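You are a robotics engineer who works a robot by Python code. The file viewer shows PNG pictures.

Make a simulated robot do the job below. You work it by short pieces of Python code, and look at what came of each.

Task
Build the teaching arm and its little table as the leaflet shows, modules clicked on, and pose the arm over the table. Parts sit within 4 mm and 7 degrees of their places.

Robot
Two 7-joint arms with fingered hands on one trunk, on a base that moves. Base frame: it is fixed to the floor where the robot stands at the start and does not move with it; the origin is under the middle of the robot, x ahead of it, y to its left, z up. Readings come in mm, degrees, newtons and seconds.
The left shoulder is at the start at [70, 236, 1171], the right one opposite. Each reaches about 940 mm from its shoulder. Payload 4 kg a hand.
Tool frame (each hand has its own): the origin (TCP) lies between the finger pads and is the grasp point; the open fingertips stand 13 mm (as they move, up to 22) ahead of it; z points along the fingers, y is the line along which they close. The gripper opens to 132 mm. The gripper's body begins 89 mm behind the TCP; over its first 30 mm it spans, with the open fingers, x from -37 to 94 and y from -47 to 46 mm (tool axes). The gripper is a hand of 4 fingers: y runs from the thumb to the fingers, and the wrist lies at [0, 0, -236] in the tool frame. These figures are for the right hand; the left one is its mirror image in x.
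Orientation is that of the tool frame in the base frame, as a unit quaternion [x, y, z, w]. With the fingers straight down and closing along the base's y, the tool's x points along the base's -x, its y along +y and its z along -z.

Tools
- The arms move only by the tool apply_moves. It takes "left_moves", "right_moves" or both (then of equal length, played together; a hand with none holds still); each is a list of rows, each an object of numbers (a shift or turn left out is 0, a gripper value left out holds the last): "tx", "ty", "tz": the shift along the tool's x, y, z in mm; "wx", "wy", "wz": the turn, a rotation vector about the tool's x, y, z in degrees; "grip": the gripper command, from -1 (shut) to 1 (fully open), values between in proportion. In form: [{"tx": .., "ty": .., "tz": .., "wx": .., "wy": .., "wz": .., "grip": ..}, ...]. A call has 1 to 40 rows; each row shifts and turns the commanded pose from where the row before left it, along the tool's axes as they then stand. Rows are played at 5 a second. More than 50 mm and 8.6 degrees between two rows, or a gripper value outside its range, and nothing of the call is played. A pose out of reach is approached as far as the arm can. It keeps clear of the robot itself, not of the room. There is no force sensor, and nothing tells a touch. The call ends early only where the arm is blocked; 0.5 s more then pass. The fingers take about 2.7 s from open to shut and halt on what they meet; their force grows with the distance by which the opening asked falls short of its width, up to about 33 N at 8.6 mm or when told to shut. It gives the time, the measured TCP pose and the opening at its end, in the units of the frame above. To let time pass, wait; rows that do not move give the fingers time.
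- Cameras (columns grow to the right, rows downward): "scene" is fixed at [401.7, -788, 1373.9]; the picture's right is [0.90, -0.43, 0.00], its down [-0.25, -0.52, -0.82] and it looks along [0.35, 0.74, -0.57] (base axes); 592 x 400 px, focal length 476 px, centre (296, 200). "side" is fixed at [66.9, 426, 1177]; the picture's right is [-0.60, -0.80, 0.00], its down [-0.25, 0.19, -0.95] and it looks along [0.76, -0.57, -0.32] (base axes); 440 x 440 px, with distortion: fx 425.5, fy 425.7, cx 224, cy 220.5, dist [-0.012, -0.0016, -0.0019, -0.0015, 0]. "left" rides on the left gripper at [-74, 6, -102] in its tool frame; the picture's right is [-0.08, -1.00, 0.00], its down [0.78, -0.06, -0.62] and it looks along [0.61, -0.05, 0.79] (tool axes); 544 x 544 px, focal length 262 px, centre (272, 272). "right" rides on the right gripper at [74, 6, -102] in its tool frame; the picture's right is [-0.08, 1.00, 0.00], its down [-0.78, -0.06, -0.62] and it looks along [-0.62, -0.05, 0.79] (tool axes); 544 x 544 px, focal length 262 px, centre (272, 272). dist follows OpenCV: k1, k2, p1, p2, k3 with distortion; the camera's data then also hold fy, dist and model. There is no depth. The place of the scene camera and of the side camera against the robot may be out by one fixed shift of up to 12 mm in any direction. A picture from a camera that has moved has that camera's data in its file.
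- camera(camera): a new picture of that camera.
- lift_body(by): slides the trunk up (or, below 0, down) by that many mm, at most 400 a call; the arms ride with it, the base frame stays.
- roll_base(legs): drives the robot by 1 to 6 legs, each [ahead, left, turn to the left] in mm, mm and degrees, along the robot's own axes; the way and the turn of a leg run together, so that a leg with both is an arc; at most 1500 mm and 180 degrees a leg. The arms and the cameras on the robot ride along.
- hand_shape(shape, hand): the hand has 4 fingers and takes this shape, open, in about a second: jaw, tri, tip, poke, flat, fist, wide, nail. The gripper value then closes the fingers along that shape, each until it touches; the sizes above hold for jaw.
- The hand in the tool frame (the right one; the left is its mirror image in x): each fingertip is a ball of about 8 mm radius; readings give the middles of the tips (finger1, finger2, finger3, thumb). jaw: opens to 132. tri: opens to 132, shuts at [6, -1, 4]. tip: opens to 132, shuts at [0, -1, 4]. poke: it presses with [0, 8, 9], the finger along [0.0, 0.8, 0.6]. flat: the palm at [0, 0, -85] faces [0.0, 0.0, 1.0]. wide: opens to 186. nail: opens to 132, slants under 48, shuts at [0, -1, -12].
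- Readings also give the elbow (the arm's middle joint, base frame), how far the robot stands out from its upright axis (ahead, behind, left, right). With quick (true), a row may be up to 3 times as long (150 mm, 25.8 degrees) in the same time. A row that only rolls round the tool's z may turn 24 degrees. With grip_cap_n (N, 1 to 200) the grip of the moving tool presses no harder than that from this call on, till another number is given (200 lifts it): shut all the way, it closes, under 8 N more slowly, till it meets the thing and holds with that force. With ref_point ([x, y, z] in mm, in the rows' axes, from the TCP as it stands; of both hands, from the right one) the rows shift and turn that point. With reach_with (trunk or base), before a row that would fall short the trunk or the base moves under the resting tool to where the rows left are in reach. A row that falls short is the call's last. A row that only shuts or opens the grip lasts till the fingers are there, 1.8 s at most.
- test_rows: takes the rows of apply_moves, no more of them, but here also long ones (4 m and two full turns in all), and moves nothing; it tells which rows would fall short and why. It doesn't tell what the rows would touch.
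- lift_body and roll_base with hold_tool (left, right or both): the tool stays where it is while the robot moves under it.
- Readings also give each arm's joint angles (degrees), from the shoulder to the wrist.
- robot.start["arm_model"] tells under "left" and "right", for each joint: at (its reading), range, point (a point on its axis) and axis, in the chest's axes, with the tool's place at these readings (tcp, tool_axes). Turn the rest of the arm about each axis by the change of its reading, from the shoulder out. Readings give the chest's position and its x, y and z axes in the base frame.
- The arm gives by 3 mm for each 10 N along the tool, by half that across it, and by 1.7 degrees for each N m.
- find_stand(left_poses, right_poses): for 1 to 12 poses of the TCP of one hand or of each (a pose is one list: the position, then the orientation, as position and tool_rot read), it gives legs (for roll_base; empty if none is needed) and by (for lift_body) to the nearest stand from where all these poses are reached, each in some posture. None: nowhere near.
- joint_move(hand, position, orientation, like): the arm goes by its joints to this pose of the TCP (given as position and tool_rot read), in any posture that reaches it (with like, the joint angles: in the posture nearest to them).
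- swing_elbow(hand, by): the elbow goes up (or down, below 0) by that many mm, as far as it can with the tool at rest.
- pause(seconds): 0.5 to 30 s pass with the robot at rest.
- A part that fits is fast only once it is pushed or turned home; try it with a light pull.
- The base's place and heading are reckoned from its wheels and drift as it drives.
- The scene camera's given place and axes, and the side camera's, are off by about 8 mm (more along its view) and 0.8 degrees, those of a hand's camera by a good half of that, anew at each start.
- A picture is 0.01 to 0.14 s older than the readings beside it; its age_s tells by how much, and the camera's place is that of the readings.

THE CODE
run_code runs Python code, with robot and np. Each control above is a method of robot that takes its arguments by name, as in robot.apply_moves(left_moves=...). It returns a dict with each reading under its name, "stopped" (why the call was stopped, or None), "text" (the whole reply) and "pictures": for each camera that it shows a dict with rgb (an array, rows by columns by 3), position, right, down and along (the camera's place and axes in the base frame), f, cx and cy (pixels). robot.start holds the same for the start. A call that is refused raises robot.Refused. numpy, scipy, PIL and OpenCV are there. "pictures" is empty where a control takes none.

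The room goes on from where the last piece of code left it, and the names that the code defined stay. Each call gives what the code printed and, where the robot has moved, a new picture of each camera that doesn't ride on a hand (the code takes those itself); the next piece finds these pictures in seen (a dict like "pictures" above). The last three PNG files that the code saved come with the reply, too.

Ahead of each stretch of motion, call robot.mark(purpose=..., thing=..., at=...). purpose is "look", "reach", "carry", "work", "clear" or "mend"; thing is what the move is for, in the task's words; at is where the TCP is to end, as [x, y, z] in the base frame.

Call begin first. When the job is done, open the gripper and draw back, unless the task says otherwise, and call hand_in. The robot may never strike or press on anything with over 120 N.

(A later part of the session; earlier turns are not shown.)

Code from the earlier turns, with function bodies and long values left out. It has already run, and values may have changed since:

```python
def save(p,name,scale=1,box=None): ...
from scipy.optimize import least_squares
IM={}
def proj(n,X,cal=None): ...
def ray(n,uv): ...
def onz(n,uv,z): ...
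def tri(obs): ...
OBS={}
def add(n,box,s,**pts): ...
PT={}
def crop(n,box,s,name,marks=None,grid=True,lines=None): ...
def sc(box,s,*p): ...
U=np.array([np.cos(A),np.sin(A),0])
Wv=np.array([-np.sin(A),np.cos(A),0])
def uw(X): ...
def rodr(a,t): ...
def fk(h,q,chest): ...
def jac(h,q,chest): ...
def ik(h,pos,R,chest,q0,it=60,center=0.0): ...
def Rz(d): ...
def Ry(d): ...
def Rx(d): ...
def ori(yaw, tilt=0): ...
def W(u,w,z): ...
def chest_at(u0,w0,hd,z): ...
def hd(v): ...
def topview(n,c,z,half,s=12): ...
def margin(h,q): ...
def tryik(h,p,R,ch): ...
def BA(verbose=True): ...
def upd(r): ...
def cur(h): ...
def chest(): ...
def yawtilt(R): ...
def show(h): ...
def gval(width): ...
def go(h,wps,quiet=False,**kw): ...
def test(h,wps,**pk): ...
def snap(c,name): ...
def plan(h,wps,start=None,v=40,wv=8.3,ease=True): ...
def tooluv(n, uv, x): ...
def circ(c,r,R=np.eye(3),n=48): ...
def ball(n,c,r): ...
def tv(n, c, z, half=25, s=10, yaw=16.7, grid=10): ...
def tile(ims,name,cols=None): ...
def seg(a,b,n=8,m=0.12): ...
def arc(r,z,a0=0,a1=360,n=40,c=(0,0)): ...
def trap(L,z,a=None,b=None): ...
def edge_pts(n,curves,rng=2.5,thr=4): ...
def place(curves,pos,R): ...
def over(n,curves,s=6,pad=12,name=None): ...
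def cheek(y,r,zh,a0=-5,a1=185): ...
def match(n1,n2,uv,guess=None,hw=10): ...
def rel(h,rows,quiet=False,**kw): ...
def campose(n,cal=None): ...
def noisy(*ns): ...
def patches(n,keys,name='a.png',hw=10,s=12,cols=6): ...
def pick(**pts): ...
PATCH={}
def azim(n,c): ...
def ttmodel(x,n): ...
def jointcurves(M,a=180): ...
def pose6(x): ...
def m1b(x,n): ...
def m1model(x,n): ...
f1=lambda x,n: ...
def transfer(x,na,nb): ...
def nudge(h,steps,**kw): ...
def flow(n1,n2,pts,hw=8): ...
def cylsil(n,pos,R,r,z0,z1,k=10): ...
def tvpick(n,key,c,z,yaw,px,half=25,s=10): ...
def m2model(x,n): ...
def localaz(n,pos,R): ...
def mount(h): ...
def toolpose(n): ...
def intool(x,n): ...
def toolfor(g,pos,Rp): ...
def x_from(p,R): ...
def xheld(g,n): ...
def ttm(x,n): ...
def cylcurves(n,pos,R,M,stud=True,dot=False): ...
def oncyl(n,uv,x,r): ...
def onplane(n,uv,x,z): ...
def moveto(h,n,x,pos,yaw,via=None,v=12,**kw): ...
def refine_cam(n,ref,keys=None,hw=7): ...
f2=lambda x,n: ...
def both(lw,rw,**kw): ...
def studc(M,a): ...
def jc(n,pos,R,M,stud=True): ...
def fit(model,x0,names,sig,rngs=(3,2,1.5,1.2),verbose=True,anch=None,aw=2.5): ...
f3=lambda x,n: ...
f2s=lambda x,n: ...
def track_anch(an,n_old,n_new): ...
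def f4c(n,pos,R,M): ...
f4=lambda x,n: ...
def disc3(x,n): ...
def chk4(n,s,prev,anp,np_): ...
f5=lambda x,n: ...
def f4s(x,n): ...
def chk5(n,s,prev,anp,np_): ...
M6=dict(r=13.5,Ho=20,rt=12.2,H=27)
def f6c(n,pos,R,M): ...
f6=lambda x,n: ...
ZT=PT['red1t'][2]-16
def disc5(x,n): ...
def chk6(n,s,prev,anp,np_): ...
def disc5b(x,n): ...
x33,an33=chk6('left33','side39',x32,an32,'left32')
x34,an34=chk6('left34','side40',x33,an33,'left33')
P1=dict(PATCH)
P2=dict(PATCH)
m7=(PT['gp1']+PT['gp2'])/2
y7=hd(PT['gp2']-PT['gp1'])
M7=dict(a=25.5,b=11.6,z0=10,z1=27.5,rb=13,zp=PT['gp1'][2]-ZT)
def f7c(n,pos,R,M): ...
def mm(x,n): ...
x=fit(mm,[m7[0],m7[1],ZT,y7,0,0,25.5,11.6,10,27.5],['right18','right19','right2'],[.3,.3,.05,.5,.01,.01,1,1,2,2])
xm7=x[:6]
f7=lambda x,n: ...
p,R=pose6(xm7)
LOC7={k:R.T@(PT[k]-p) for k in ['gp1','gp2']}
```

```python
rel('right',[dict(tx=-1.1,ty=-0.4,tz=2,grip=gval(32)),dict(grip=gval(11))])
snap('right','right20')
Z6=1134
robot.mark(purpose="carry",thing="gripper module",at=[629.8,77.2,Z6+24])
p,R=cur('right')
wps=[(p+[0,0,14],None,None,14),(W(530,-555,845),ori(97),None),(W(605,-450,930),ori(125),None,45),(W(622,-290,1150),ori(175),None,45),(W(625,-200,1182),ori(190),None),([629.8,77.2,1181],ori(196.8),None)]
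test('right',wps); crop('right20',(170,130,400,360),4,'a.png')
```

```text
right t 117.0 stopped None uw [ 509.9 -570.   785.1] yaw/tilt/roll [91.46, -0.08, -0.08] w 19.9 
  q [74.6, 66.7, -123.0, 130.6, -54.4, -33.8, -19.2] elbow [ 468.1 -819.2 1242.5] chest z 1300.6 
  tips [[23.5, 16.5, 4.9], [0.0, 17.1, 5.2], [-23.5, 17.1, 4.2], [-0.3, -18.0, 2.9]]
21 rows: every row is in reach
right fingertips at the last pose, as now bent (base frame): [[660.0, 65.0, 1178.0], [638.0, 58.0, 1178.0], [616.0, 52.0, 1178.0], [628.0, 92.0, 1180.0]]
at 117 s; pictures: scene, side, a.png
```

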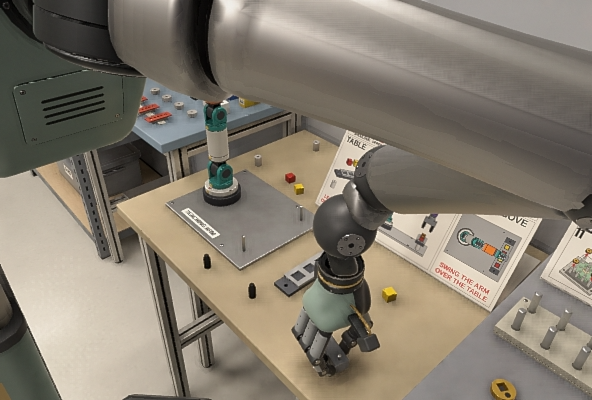

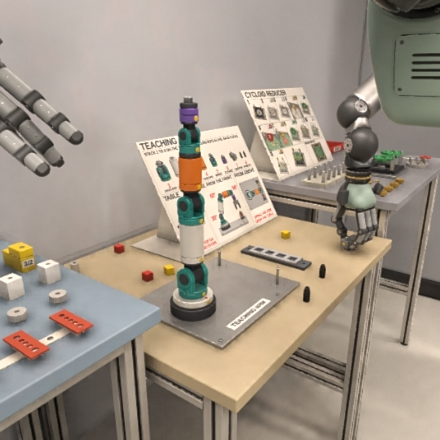

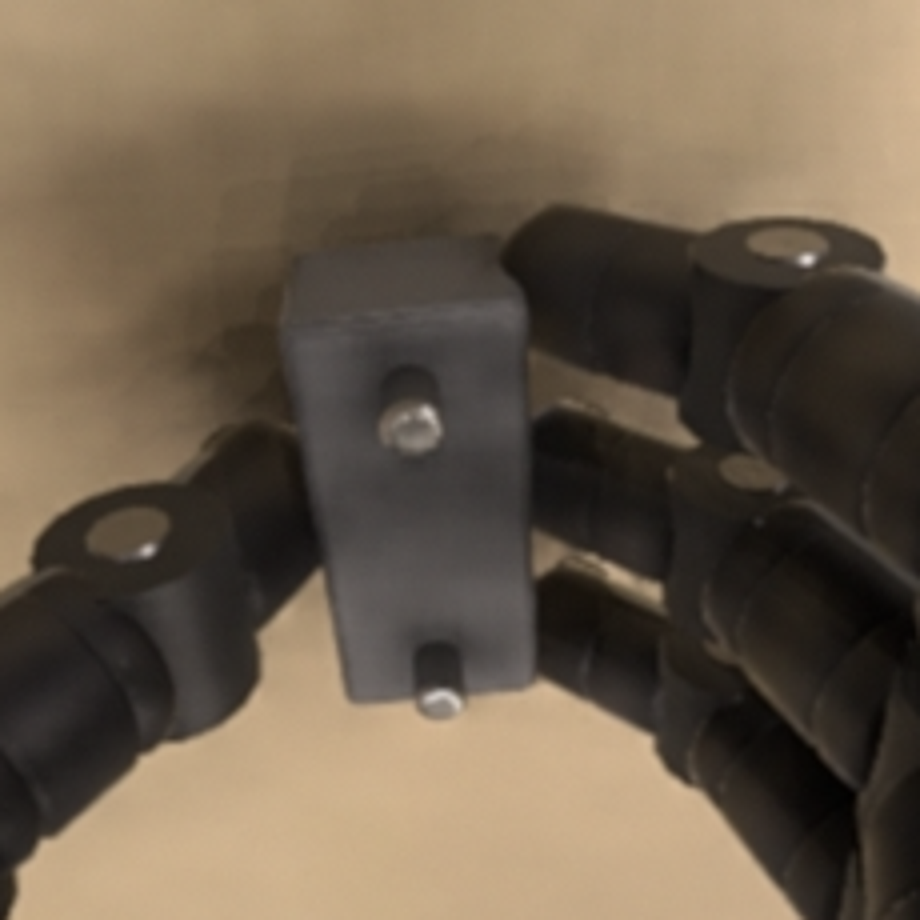

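```python
import inspect
for w_ in wps: print(np.round(uw(w_[0]),1), w_[2:] )
show('right'); show('left')
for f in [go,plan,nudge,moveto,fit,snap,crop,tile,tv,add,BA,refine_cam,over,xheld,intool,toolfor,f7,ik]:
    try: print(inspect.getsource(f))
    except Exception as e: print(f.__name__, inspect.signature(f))
```

```text
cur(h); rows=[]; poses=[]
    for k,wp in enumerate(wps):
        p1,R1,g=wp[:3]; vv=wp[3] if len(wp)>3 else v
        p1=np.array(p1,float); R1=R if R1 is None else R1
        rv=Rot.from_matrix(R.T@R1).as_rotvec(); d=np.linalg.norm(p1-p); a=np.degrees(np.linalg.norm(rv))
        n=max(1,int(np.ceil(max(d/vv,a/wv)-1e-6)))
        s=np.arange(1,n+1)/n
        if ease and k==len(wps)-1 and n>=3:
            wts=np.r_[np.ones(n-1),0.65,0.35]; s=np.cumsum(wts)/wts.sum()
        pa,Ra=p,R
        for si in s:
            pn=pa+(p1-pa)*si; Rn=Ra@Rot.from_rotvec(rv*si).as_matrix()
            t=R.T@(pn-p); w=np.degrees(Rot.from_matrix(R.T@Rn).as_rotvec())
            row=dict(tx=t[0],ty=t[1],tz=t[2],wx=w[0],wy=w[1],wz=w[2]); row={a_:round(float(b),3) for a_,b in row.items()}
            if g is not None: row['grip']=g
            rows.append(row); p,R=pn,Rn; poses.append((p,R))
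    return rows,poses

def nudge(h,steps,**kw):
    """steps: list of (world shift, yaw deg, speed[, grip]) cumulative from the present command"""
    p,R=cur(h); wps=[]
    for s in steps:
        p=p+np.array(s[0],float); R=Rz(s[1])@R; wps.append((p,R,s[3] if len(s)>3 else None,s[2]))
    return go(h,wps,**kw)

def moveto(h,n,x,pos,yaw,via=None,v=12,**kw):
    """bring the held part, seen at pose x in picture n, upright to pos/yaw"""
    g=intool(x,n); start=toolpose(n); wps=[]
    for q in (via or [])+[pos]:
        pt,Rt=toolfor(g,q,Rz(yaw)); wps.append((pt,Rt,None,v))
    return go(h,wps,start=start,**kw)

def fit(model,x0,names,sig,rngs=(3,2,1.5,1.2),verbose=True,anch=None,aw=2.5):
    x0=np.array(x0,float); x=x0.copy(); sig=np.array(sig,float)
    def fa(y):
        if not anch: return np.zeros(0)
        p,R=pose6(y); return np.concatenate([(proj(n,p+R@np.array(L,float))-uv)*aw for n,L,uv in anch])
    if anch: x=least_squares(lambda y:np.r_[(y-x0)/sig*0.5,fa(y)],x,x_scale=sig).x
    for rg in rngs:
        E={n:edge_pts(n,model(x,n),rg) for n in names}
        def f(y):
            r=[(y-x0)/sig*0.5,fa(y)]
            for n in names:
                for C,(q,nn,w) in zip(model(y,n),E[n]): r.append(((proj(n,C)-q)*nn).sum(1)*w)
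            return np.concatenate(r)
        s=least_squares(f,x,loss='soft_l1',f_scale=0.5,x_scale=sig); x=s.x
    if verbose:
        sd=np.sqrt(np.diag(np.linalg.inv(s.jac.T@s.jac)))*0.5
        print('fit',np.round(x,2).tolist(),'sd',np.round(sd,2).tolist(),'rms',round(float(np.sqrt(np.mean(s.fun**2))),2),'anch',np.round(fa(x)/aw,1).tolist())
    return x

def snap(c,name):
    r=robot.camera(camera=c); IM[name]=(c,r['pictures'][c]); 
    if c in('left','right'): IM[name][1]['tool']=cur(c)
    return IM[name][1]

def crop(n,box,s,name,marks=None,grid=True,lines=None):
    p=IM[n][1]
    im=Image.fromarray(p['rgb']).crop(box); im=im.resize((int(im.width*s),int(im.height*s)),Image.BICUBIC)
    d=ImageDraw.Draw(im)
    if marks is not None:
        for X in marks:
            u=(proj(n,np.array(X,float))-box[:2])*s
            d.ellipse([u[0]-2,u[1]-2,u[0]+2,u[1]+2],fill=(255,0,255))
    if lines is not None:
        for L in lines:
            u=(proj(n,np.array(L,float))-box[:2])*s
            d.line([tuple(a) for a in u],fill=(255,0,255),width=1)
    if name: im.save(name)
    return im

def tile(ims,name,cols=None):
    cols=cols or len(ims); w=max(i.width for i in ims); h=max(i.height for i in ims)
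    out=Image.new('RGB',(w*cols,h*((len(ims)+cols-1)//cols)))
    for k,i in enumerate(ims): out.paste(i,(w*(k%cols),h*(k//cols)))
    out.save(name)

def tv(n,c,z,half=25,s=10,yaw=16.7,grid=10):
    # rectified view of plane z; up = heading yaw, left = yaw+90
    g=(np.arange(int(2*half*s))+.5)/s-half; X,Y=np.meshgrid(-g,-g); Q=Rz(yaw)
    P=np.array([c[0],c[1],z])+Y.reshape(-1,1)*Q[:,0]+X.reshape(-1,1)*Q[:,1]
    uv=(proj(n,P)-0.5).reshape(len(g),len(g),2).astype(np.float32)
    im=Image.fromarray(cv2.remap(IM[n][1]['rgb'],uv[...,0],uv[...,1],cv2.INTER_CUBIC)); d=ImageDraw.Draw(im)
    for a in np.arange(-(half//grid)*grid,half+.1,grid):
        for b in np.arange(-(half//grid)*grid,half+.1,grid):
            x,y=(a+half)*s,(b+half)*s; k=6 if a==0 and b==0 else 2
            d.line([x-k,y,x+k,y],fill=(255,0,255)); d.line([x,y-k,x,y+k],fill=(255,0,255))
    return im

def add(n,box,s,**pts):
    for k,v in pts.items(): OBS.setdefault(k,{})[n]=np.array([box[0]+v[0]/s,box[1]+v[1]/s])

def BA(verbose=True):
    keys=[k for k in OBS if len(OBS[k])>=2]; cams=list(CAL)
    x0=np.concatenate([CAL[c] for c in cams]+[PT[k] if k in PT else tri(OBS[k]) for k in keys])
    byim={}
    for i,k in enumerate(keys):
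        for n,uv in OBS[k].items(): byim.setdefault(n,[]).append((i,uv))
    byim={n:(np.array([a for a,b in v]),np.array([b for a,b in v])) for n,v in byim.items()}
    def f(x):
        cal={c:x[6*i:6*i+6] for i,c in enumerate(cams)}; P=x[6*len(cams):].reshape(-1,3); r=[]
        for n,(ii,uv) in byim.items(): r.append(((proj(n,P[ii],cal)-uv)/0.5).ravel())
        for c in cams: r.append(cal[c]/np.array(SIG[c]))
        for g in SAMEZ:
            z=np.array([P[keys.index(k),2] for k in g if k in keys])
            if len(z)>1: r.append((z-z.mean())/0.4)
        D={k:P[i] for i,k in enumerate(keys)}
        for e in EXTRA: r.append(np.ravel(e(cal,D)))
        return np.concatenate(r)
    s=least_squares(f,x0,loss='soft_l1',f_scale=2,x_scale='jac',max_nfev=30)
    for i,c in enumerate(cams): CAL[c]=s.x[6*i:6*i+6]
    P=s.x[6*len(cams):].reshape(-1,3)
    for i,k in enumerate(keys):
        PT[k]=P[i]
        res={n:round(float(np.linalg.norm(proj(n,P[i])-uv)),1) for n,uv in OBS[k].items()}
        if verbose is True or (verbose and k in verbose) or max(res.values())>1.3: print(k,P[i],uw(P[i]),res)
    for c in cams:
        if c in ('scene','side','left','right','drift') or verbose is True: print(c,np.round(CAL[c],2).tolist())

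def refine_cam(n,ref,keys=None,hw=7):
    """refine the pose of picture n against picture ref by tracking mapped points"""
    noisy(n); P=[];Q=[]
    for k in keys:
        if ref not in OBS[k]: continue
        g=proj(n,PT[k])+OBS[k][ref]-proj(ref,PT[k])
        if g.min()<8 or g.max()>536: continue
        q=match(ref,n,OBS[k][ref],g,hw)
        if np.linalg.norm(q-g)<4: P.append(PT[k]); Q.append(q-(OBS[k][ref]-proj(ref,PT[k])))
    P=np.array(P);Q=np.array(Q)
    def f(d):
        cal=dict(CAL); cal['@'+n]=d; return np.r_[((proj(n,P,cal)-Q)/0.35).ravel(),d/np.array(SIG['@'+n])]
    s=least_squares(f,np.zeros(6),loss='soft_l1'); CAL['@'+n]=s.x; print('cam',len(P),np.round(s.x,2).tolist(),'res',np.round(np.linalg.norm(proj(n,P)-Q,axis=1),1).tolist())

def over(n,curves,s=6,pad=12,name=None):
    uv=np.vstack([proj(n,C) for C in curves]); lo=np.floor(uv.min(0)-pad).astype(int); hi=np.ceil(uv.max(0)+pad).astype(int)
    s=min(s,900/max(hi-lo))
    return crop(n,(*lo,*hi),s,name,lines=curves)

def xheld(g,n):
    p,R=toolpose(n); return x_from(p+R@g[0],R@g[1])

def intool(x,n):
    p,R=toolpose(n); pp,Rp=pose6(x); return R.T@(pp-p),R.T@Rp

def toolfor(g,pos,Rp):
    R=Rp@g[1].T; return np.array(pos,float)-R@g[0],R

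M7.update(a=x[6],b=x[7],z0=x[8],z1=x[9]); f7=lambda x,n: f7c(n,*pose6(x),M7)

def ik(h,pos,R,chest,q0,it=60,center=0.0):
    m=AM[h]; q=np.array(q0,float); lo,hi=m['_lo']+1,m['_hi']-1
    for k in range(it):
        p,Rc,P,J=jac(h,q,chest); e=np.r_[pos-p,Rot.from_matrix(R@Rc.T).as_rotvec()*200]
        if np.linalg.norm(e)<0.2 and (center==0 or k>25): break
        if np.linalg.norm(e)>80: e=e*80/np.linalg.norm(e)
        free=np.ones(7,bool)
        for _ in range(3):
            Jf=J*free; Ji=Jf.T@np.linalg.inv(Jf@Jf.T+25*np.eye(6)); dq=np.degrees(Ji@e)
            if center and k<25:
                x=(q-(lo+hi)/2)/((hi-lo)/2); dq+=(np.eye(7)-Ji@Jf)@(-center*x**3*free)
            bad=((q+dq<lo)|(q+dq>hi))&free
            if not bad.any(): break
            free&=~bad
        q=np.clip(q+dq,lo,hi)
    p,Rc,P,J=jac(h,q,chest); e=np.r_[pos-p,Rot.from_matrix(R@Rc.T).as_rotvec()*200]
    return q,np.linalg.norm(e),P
at 117 s; pictures: none, as the robot has not moved
```

```python
for w_ in wps: print(np.round(uw(w_[0]),1), w_[2:] )
show('right'); show('left')
print(M7, LOC7, xm7)
```

```text
[ 509.9 -570.   799.1] (None, 14)
[ 530. -555.  845.] (None,)
[ 605. -450.  930.] (None, 45)
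[ 622. -290. 1150.] (None, 45)
[ 625. -200. 1182.] (None,)
[ 625.4 -107.  1181. ] (None,)
right t 117.0 stopped None uw [ 509.9 -570.   785.1] yaw/tilt/roll [91.46, -0.08, -0.08] w 19.9 
  q [74.6, 66.7, -123.0, 130.6, -54.4, -33.8, -19.2] elbow [ 468.1 -819.2 1242.5] chest z 1300.6 
  tips [[23.5, 16.5, 4.9], [0.0, 17.1, 5.2], [-23.5, 17.1, 4.2], [-0.3, -18.0, 2.9]]
left t 117.0 stopped None uw [ 658.9  139.1 1090.8] yaw/tilt/roll [95.0, -34.85, -0.22] w 110.0 
  q [138.5, 73.5, -140.1, 92.9, -84.7, 46.9, -87.4] elbow [ 393.7  287.6 1372.1] chest z 1300.6 
  tips [[-23.1, 102.0, -10.2], [0.0, 63.0, 6.0], [23.3, 103.4, -11.9], [-0.4, -64.9, 4.3]]
{'a': np.float64(25.288116329889313), 'b': np.float64(11.785779020110901), 'z0': np.float64(8.039338361537723), 'z1': np.float64(27.811725413210485), 'rb': 13, 'zp': np.float64(35.25772494068474)} {'gp1': array([-17.9,   0. ,  35.3]), 'gp2': array([18.1, -0. , 35.6])} [ 652.4 -400.3  762.3   91.3   -0.     0. ]
at 117 s; pictures: none, as the robot has not moved
```

```python
robot.mark(purpose='carry',thing='gripper module',at=[629.8,77.2,1157])
r=go('right',wps)
snap('right','right21'); snap('left','left36'); snap('side','side42')
tile([crop('right21',(0,0,544,544),1.4,None),crop('left36',(0,0,544,544),1.4,None)],'a.png')
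g7=intool(xm7,'right20'); print(g7[0], xheld(g7,'right21'))
```

```text
right t 122.4 stopped None uw [ 628.  -111.2 1180.8] yaw/tilt/roll [-163.45, 0.19, -0.26] w 20.1 
  q [134.1, -12.2, -101.2, 88.3, -68.2, 43.5, -74.1] elbow [ 556.9 -407.4 1526.9] chest z 1299.9 
  tips [[23.5, 16.5, 4.9], [0.0, 17.1, 5.2], [-23.5, 17.1, 4.2], [-0.3, -18.0, 2.9]]
[-0.6  0.2 23. ] [ 631.1   73.4 1159.   196.5    0.     0.5]
at 122 s; pictures: scene, side, a.png
```

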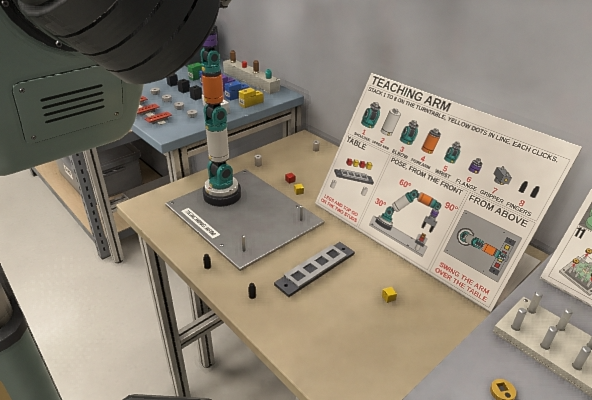

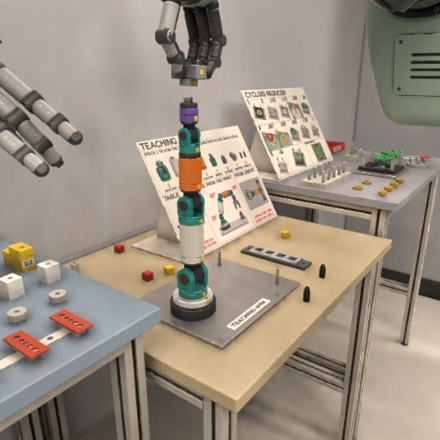

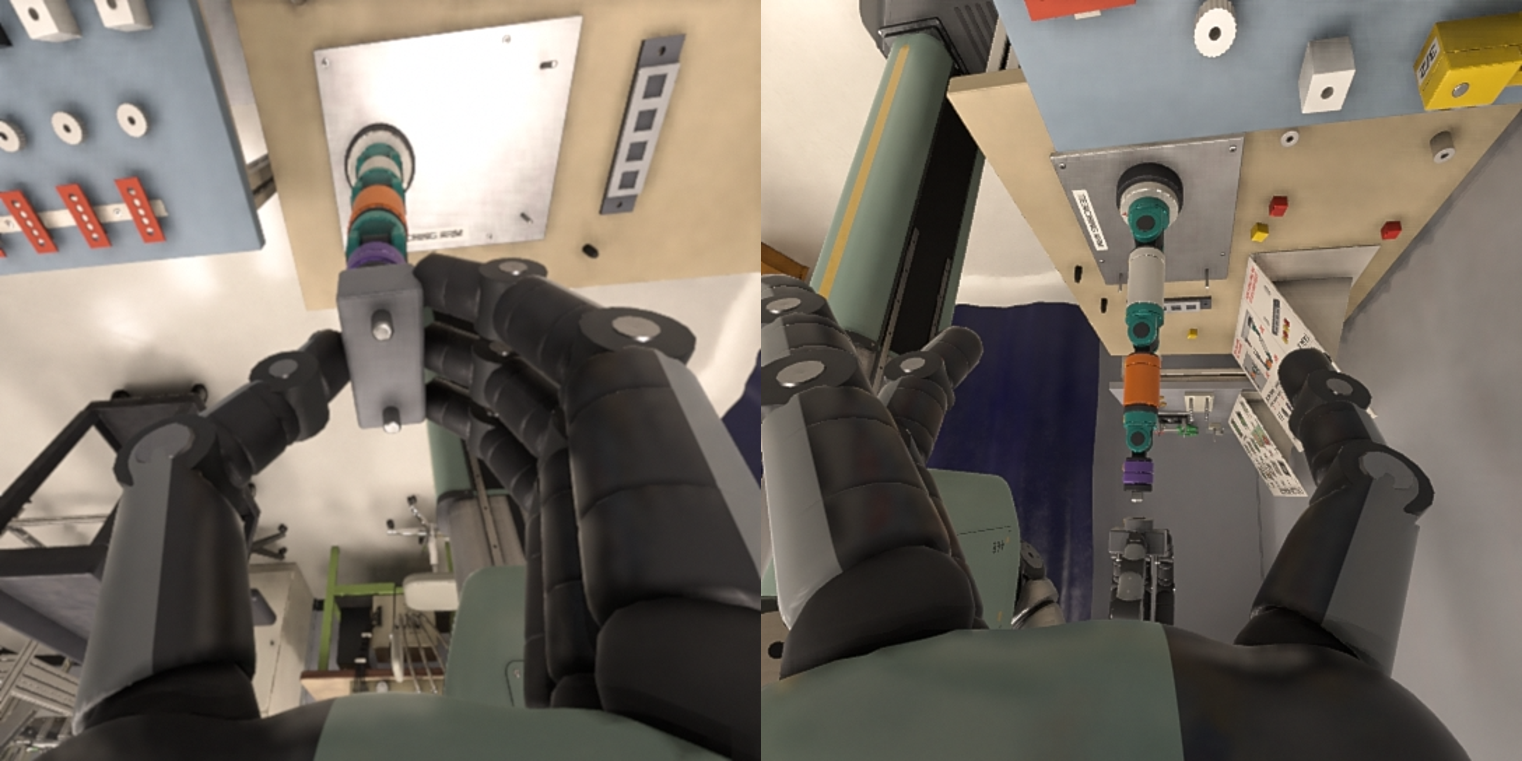

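```python
b=(210,150,330,330)
c=proj('left36',np.array([629.8,77.2,1145])).astype(int); bl=(c[0]-35,c[1]-45,c[0]+35,c[1]+45)
c=proj('side42',np.array([629.8,77.2,1145])).astype(int); bs=(c[0]-35,c[1]-45,c[0]+35,c[1]+45)
xg=xheld(g7,'right21')
tile([crop('right21',b,5,None,lines=f7(xg,'right21')),crop('left36',bl,9,None,lines=f7(xg,'left36')),crop('side42',bs,9,None,lines=f7(xg,'side42'))],'a.png')
tile([crop('right21',b,5,None),crop('left36',bl,9,None),crop('side42',bs,9,None)],'b.png')
print(b,bl,bs); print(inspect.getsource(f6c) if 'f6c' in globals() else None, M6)
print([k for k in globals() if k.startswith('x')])
```

```text
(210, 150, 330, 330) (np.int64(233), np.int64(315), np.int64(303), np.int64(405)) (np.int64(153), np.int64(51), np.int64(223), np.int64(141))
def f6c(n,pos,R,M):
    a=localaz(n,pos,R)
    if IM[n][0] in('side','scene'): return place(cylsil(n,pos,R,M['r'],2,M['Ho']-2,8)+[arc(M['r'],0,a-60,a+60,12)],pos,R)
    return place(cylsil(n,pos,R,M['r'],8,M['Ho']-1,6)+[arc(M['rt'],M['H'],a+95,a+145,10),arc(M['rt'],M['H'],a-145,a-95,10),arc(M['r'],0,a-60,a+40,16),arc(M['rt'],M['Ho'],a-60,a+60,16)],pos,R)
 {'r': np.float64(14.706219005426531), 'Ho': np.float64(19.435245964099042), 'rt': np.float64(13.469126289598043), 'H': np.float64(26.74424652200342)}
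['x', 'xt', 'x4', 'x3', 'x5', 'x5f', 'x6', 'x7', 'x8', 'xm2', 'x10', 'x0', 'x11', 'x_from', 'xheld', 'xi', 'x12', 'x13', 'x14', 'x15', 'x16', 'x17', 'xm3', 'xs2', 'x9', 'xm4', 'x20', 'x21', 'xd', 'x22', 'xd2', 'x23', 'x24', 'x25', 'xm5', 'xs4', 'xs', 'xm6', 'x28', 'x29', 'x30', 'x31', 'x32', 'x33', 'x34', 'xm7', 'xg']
at 122 s; pictures: a.png, b.png
```

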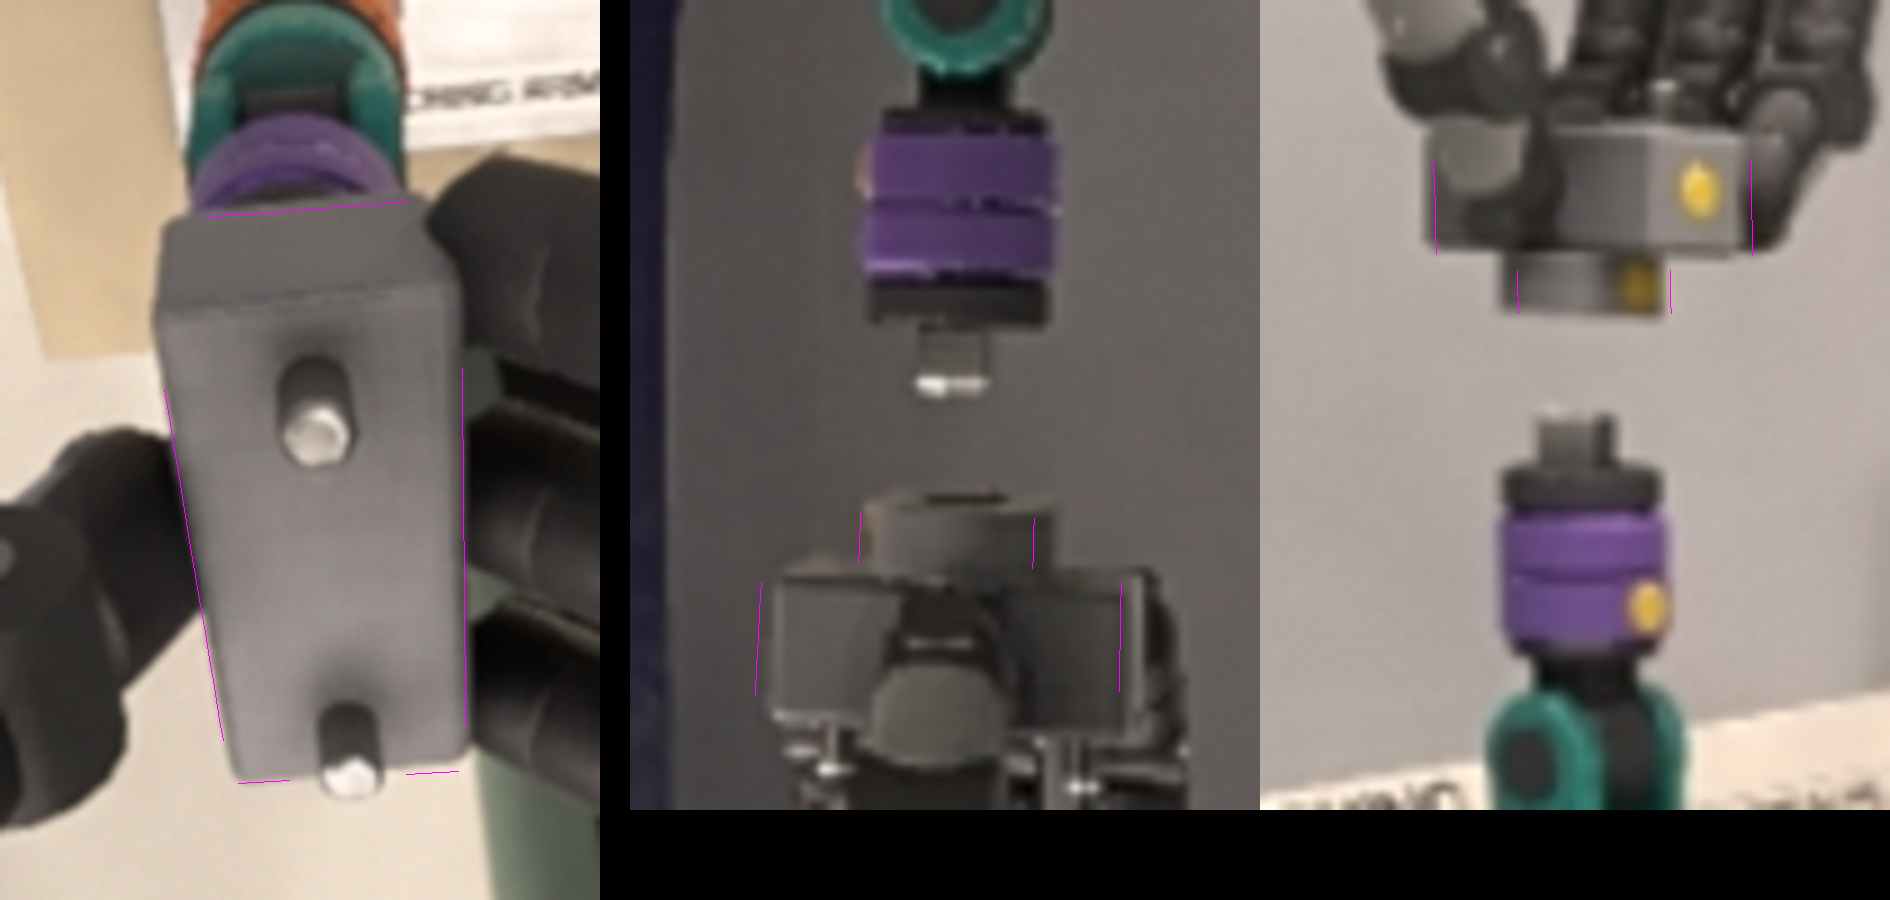

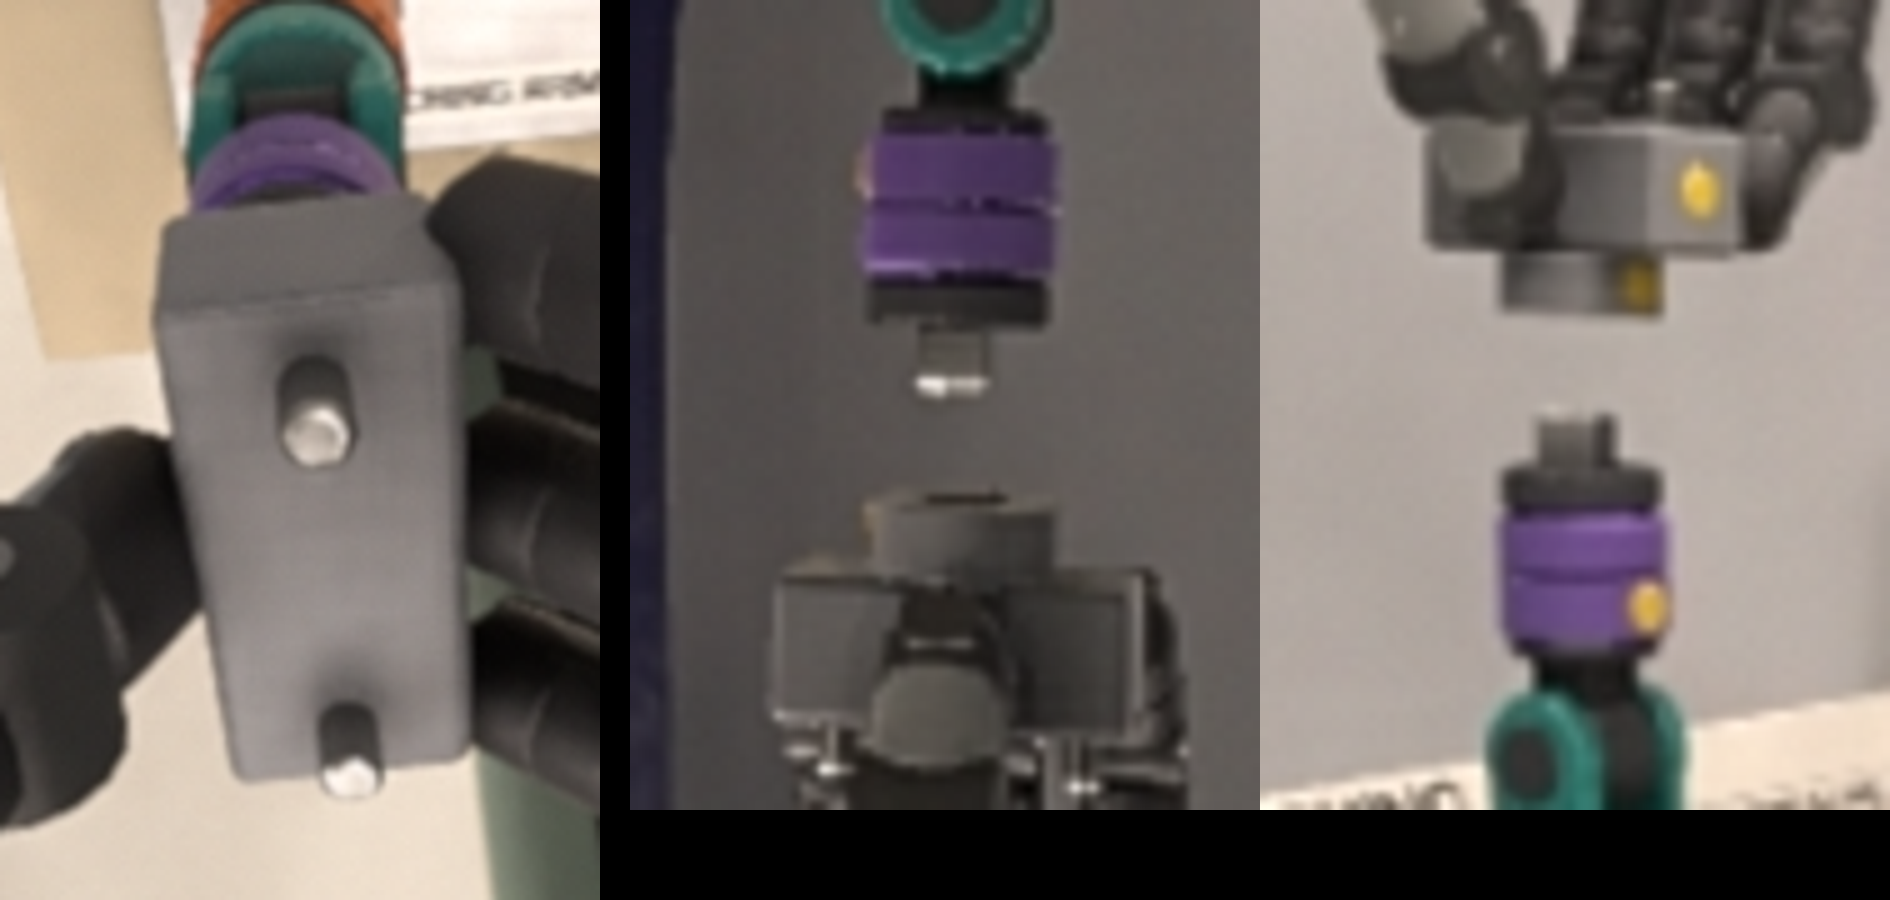

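```python
add('right21',b,5,gp1=(317,434),gp2=(352,772))
def relfit(nr,nl,ns,xg,anch,x6):
    out={}
    xa=fit(f7,xg,[nr,nl,ns],[3,3,3,2,2,2],anch=anch)
    xb=fit(f6,x6,[nr,nl,ns],[3,3,2,.01,1,1])
    return xa,xb
anch=[('right21',LOC7[k],OBS[k]['right21']) for k in LOC7]
for k in LOC7: OBS[k].pop('right21')
print(x34,x33)
xa=fit(f7,xg,['right21'],[1,1,1,2,2,2],anch=anch)
xa2=fit(f7,xa,['right21','side42'],[2,2,2,2,2,2],anch=anch)
x6s=np.array([629.8,77.2,1107,196.8,0,0])
xb=fit(f6,x6s,['side42'],[2,2,2,.01,.3,.3])
xb2=fit(f6,x6s,['left36'],[2,2,2,.01,.3,.3])
def fboss(x,n): 
    p,R=pose6(x); return place(cylsil(n,p,R,13,1,7,5),p,R)
def fbody6(x,n):
    p,R=pose6(x); return place(cylsil(n,p,R,14.7,3,17,8),p,R)
def latoff(n,f,x,rg=(3,2,1.5)):
    """sideways offset (mm, along picture right) of a round part from pose x"""
    x=np.array(x,float); d=x[:3]-ray(n,np.array([200,200.]))[0]; d[2]=0; d/=np.linalg.norm(d); s=np.array([d[1],-d[0],0])
    y=0.0
    for r_ in rg:
        C=f(np.r_[x[:3]+y*s,x[3:]],n); E=edge_pts(n,C,r_)
        def ff(t):
            return np.concatenate([((proj(n,C_)-q)*nn).sum(1)*w for C_,(q,nn,w) in zip(f(np.r_[x[:3]+t[0]*s,x[3:]],n),E)])
        y=least_squares(ff,[y]).x[0]
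    return s,y
for n in ['left36','side42']:
    s,y6=latoff(n,fbody6,x6s); s,y7=latoff(n,fboss,np.r_[x6s[:2],1158.5,196.8,0,0])
    print(n,'dir',np.round(uw(s)[:2],2),'m6',round(y6,2),'m7',round(y7,2))
tile([over('right21',f7(xa,'right21')+f6(x6s,'right21')),over('left36',f7(xa,'left36')+f6(x6s,'left36'),9),over('side42',f7(xa,'side42')+f6(x6s,'side42'),9)],'a.png')
```

```text
[ 630.6   77.7 1105.9  196.6   -0.8    0.2] [ 630.3   76.9 1105.3  195.9   -0.4    0.1]
fit [631.89, 74.65, 1159.36, 197.19, 2.49, 0.84] sd [0.18, 0.23, 0.22, 0.15, 0.43, 0.23] rms 0.48 anch [-0.1, -0.1, 0.1, 1.0]
fit [631.88, 74.86, 1159.47, 197.23, 2.87, 0.96] sd [0.19, 0.21, 0.21, 0.16, 0.41, 0.23] rms 0.47 anch [-0.0, -0.0, 0.2, 1.1]
fit [629.86, 77.06, 1104.23, 196.8, -0.0, 0.02] sd [1.69, 1.05, 0.36, 0.01, 0.3, 0.3] rms 0.33 anch []
fit [630.29, 77.91, 1105.61, 196.8, 0.02, 0.28] sd [0.4, 1.78, 0.13, 0.01, 0.28, 0.4] rms 0.35 anch []
left36 dir [-1.   0.1] m6 -0.83 m7 -2.9
side42 dir [-0.8 -0.7] m6 -0.03 m7 0.7
at 122 s; pictures: a.png
```

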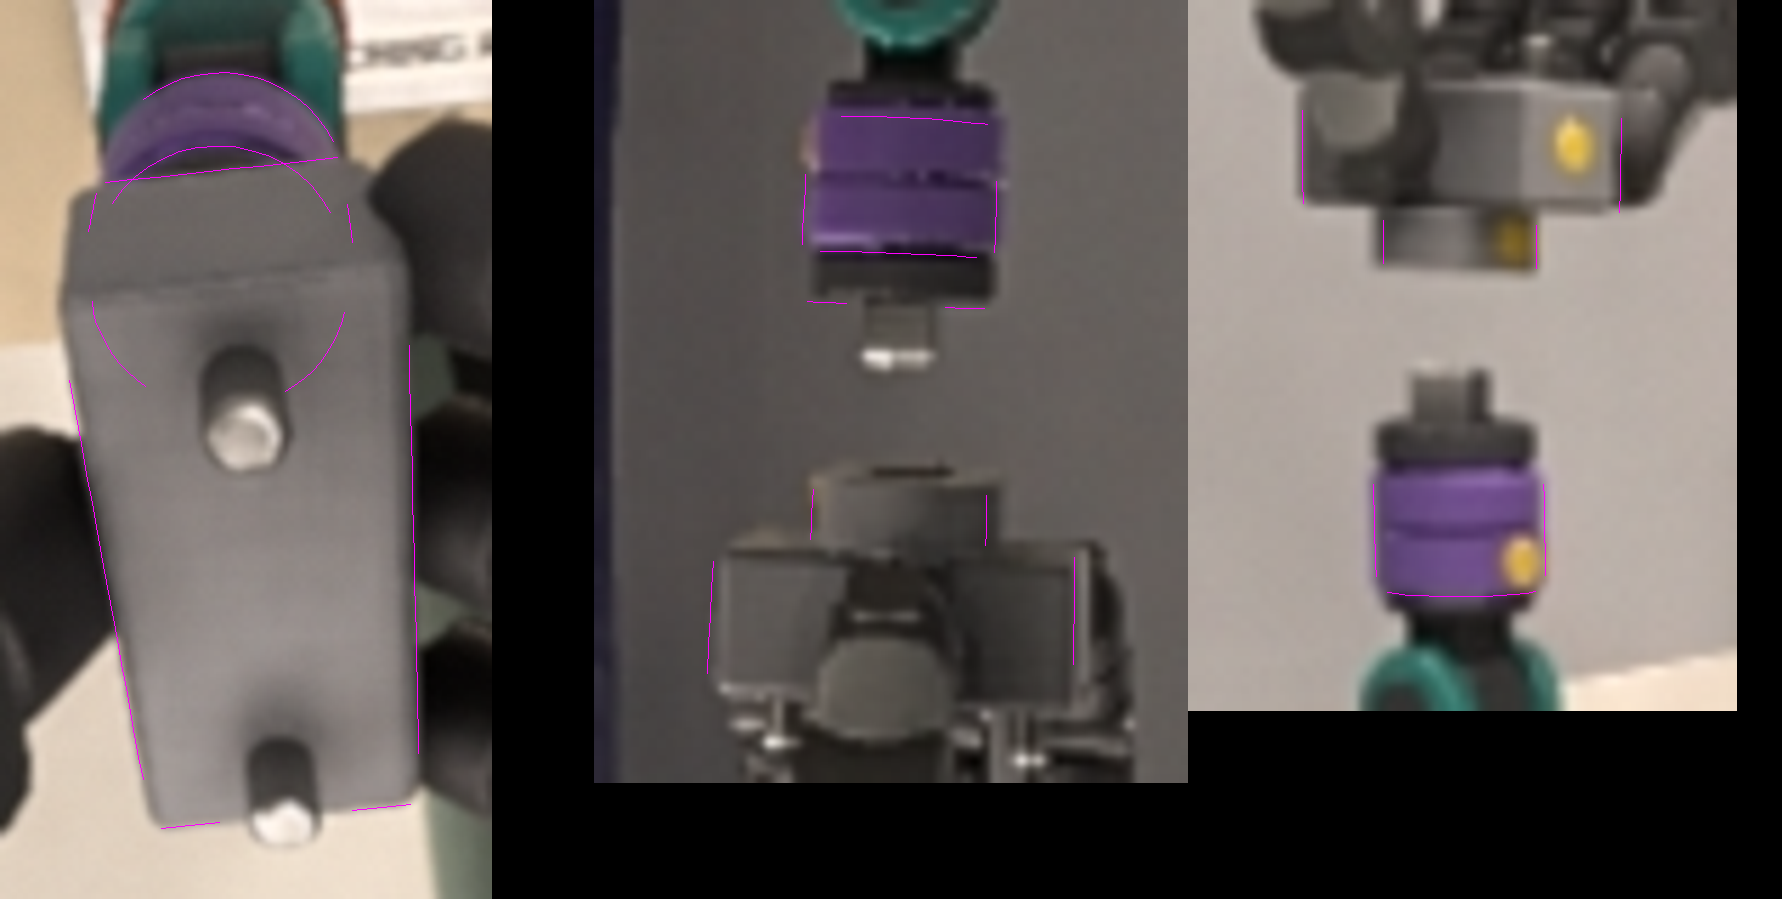

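```python
xh=np.array([631.9,74.7,1159.4,197.2,2.6,0.9])
r=moveto('right','right21',xh,[629.9,77.3,1144.0],196.7,v=6)
snap('right','right22'); snap('left','left37'); snap('side','side43')
g7=intool(xh,'right21'); xg=xheld(g7,'right22'); print(xg)
anch=[('right22',L,uv) for n,L,uv in anch]
xa=fit(f7,xg,['right22'],[1,1,1,2,2,2],anch=anch)
for n in ['left37','side43']:
    s,y6=latoff(n,fbody6,x6s); s,y7=latoff(n,fboss,np.r_[x6s[:2],1143.5,196.8,0,0])
    print(n,'dir',np.round(uw(s)[:2],2),'m6',round(y6,2),'m7',round(y7,2))
tile([crop('right22',b,5,None),crop('left37',bl,9,None),crop('side43',bs,9,None)],'b.png')
```

```text
right t 123.5 stopped None uw [ 627.5 -106.2 1167.8] yaw/tilt/roll [-163.9, -0.0, 2.43] w 20.1 
  q [134.1, -15.6, -102.7, 86.2, -69.0, 44.2, -74.1] elbow [ 550.  -385.3 1525.2] chest z 1299.9 
  tips [[23.5, 16.5, 4.9], [0.0, 17.1, 5.2], [-23.5, 17.1, 4.2], [-0.3, -18.0, 2.9]]
[ 629.5   77.2 1146.5  196.7    0.1   -0.3]
fit [629.52, 77.15, 1146.53, 196.6, 0.02, -0.3] sd [0.19, 0.21, 0.23, 0.14, 0.4, 0.22] rms 0.49 anch [0.0, -0.0, -0.0, 1.1]
left37 dir [-1.   0.1] m6 -0.76 m7 -1.45
side43 dir [-0.8 -0.7] m6 -0.06 m7 -0.96
at 123 s; pictures: scene, side, b.png
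```

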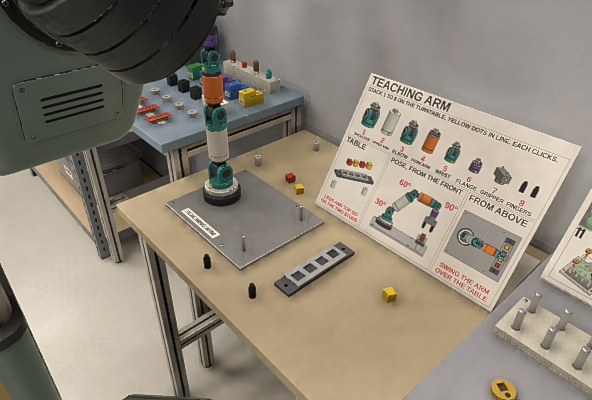

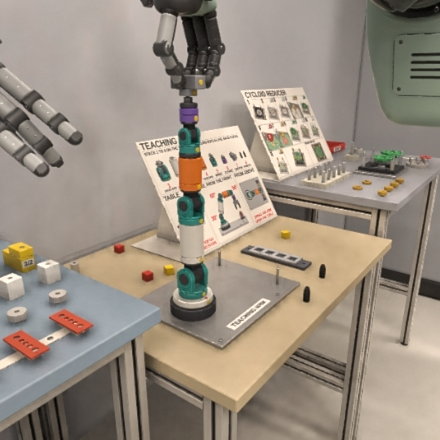

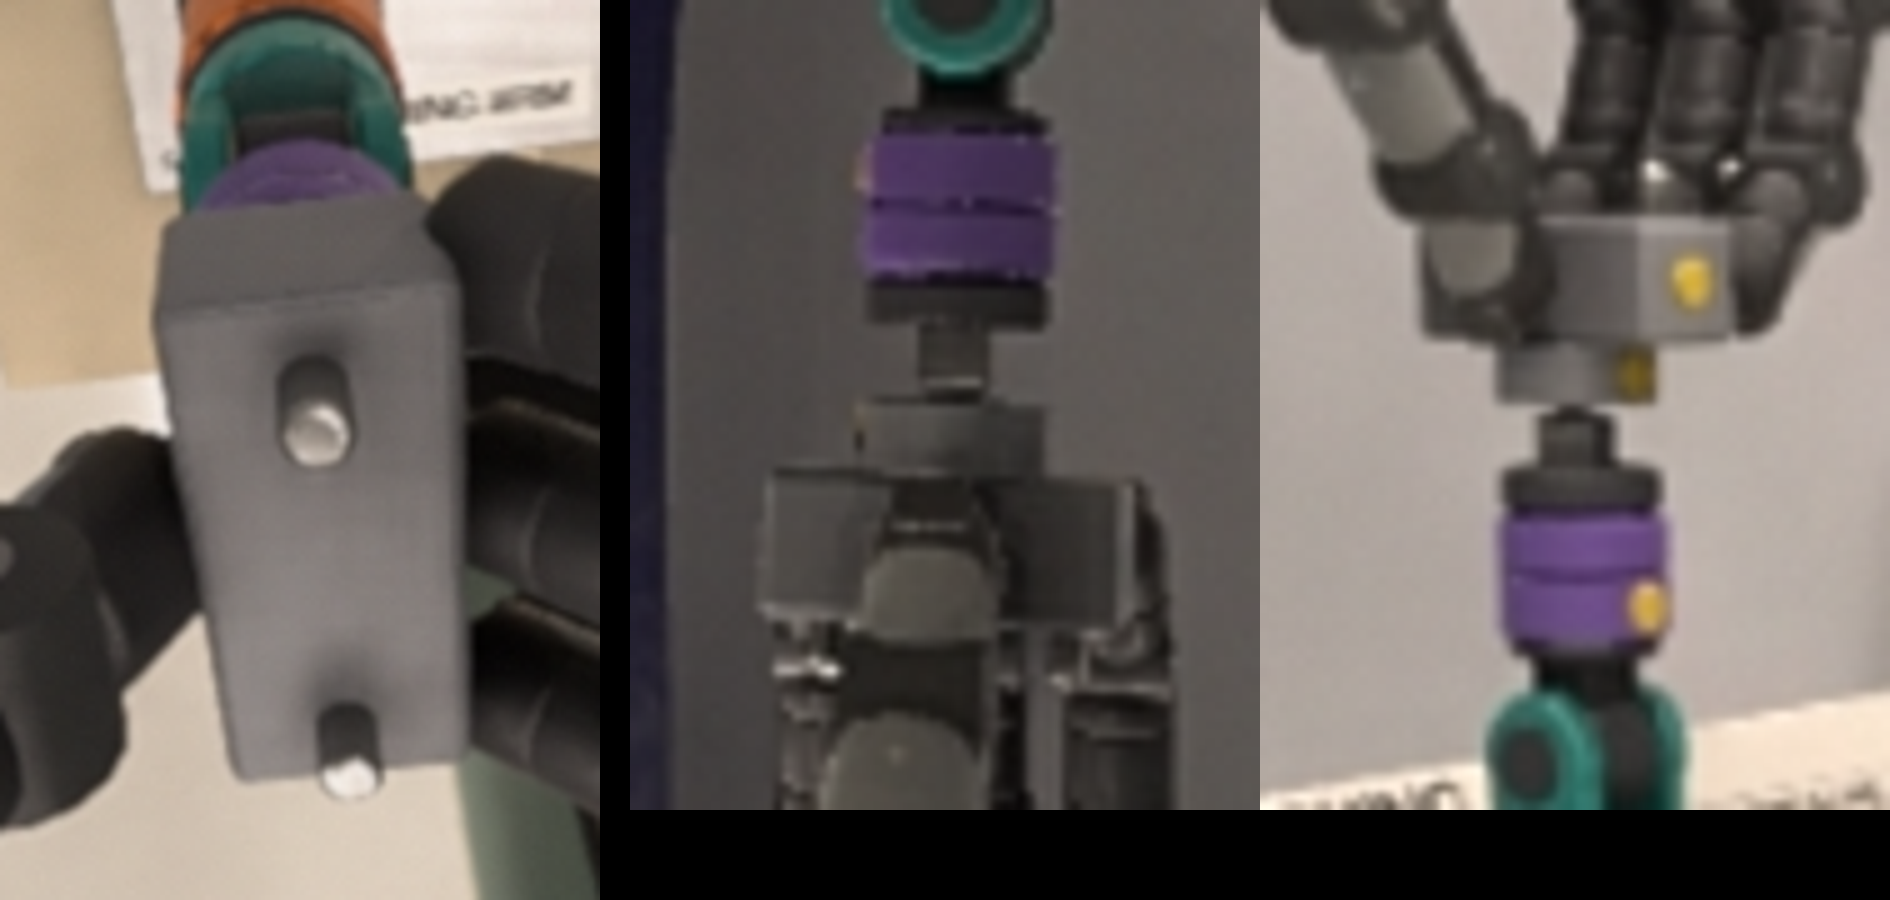

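```python
robot.mark(purpose='work',thing='gripper module (click on)',at=[629.8,77.2,1156])
p0=cur('right')[0].copy()
r=nudge('right',[(Wv(-0.4,-0.4,-1.0),0,3),((0,0,-12.5),0,3)])
print('moved',cur('right')[0]-p0)
snap('right','right23'); snap('left','left38'); snap('side','side44')
tile([crop('right23',b,5,None),crop('left38',bl,9,None),crop('side44',bs,9,None)],'b.png')
```

```text
Traceback (most recent call last):
  File "code109", line 3, in <module>
    r=nudge('right',[(Wv(-0.4,-0.4,-1.0),0,3),((0,0,-12.5),0,3)])
                      ~~^^^^^^^^^^^^^^^^
TypeError: 'numpy.ndarray' object is not callable
at 123 s; pictures: none, as the robot has not moved
```

```python
print(U,Wv)
Z=np.array([0,0,1.0])
p0=cur('right')[0].copy()
r=nudge('right',[(-0.4*U-0.4*Wv-1.0*Z,0,3),((0,0,-12.5),0,3)])
print('moved',cur('right')[0]-p0)
snap('right','right23'); snap('left','left38'); snap('side','side44')
tile([crop('right23',b,5,None),crop('left38',bl,9,None),crop('side44',bs,9,None)],'b.png')
```

```text
[1.  0.3 0. ] [-0.3  1.   0. ]
right t 125.1 stopped None uw [ 627.8 -107.2 1157.1] yaw/tilt/roll [-164.02, -0.12, 2.45] w 20.2 
  q [132.8, -15.7, -103.0, 86.8, -68.4, 42.7, -73.3] elbow [ 553.7 -386.  1519. ] chest z 1300.0 
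  tips [[23.5, 16.5, 4.9], [0.0, 17.1, 5.2], [-23.5, 17.1, 4.2], [-0.3, -18.0, 2.9]]
moved [  0.6  -0.9 -10.7]
at 125 s; pictures: scene, side, b.png
```

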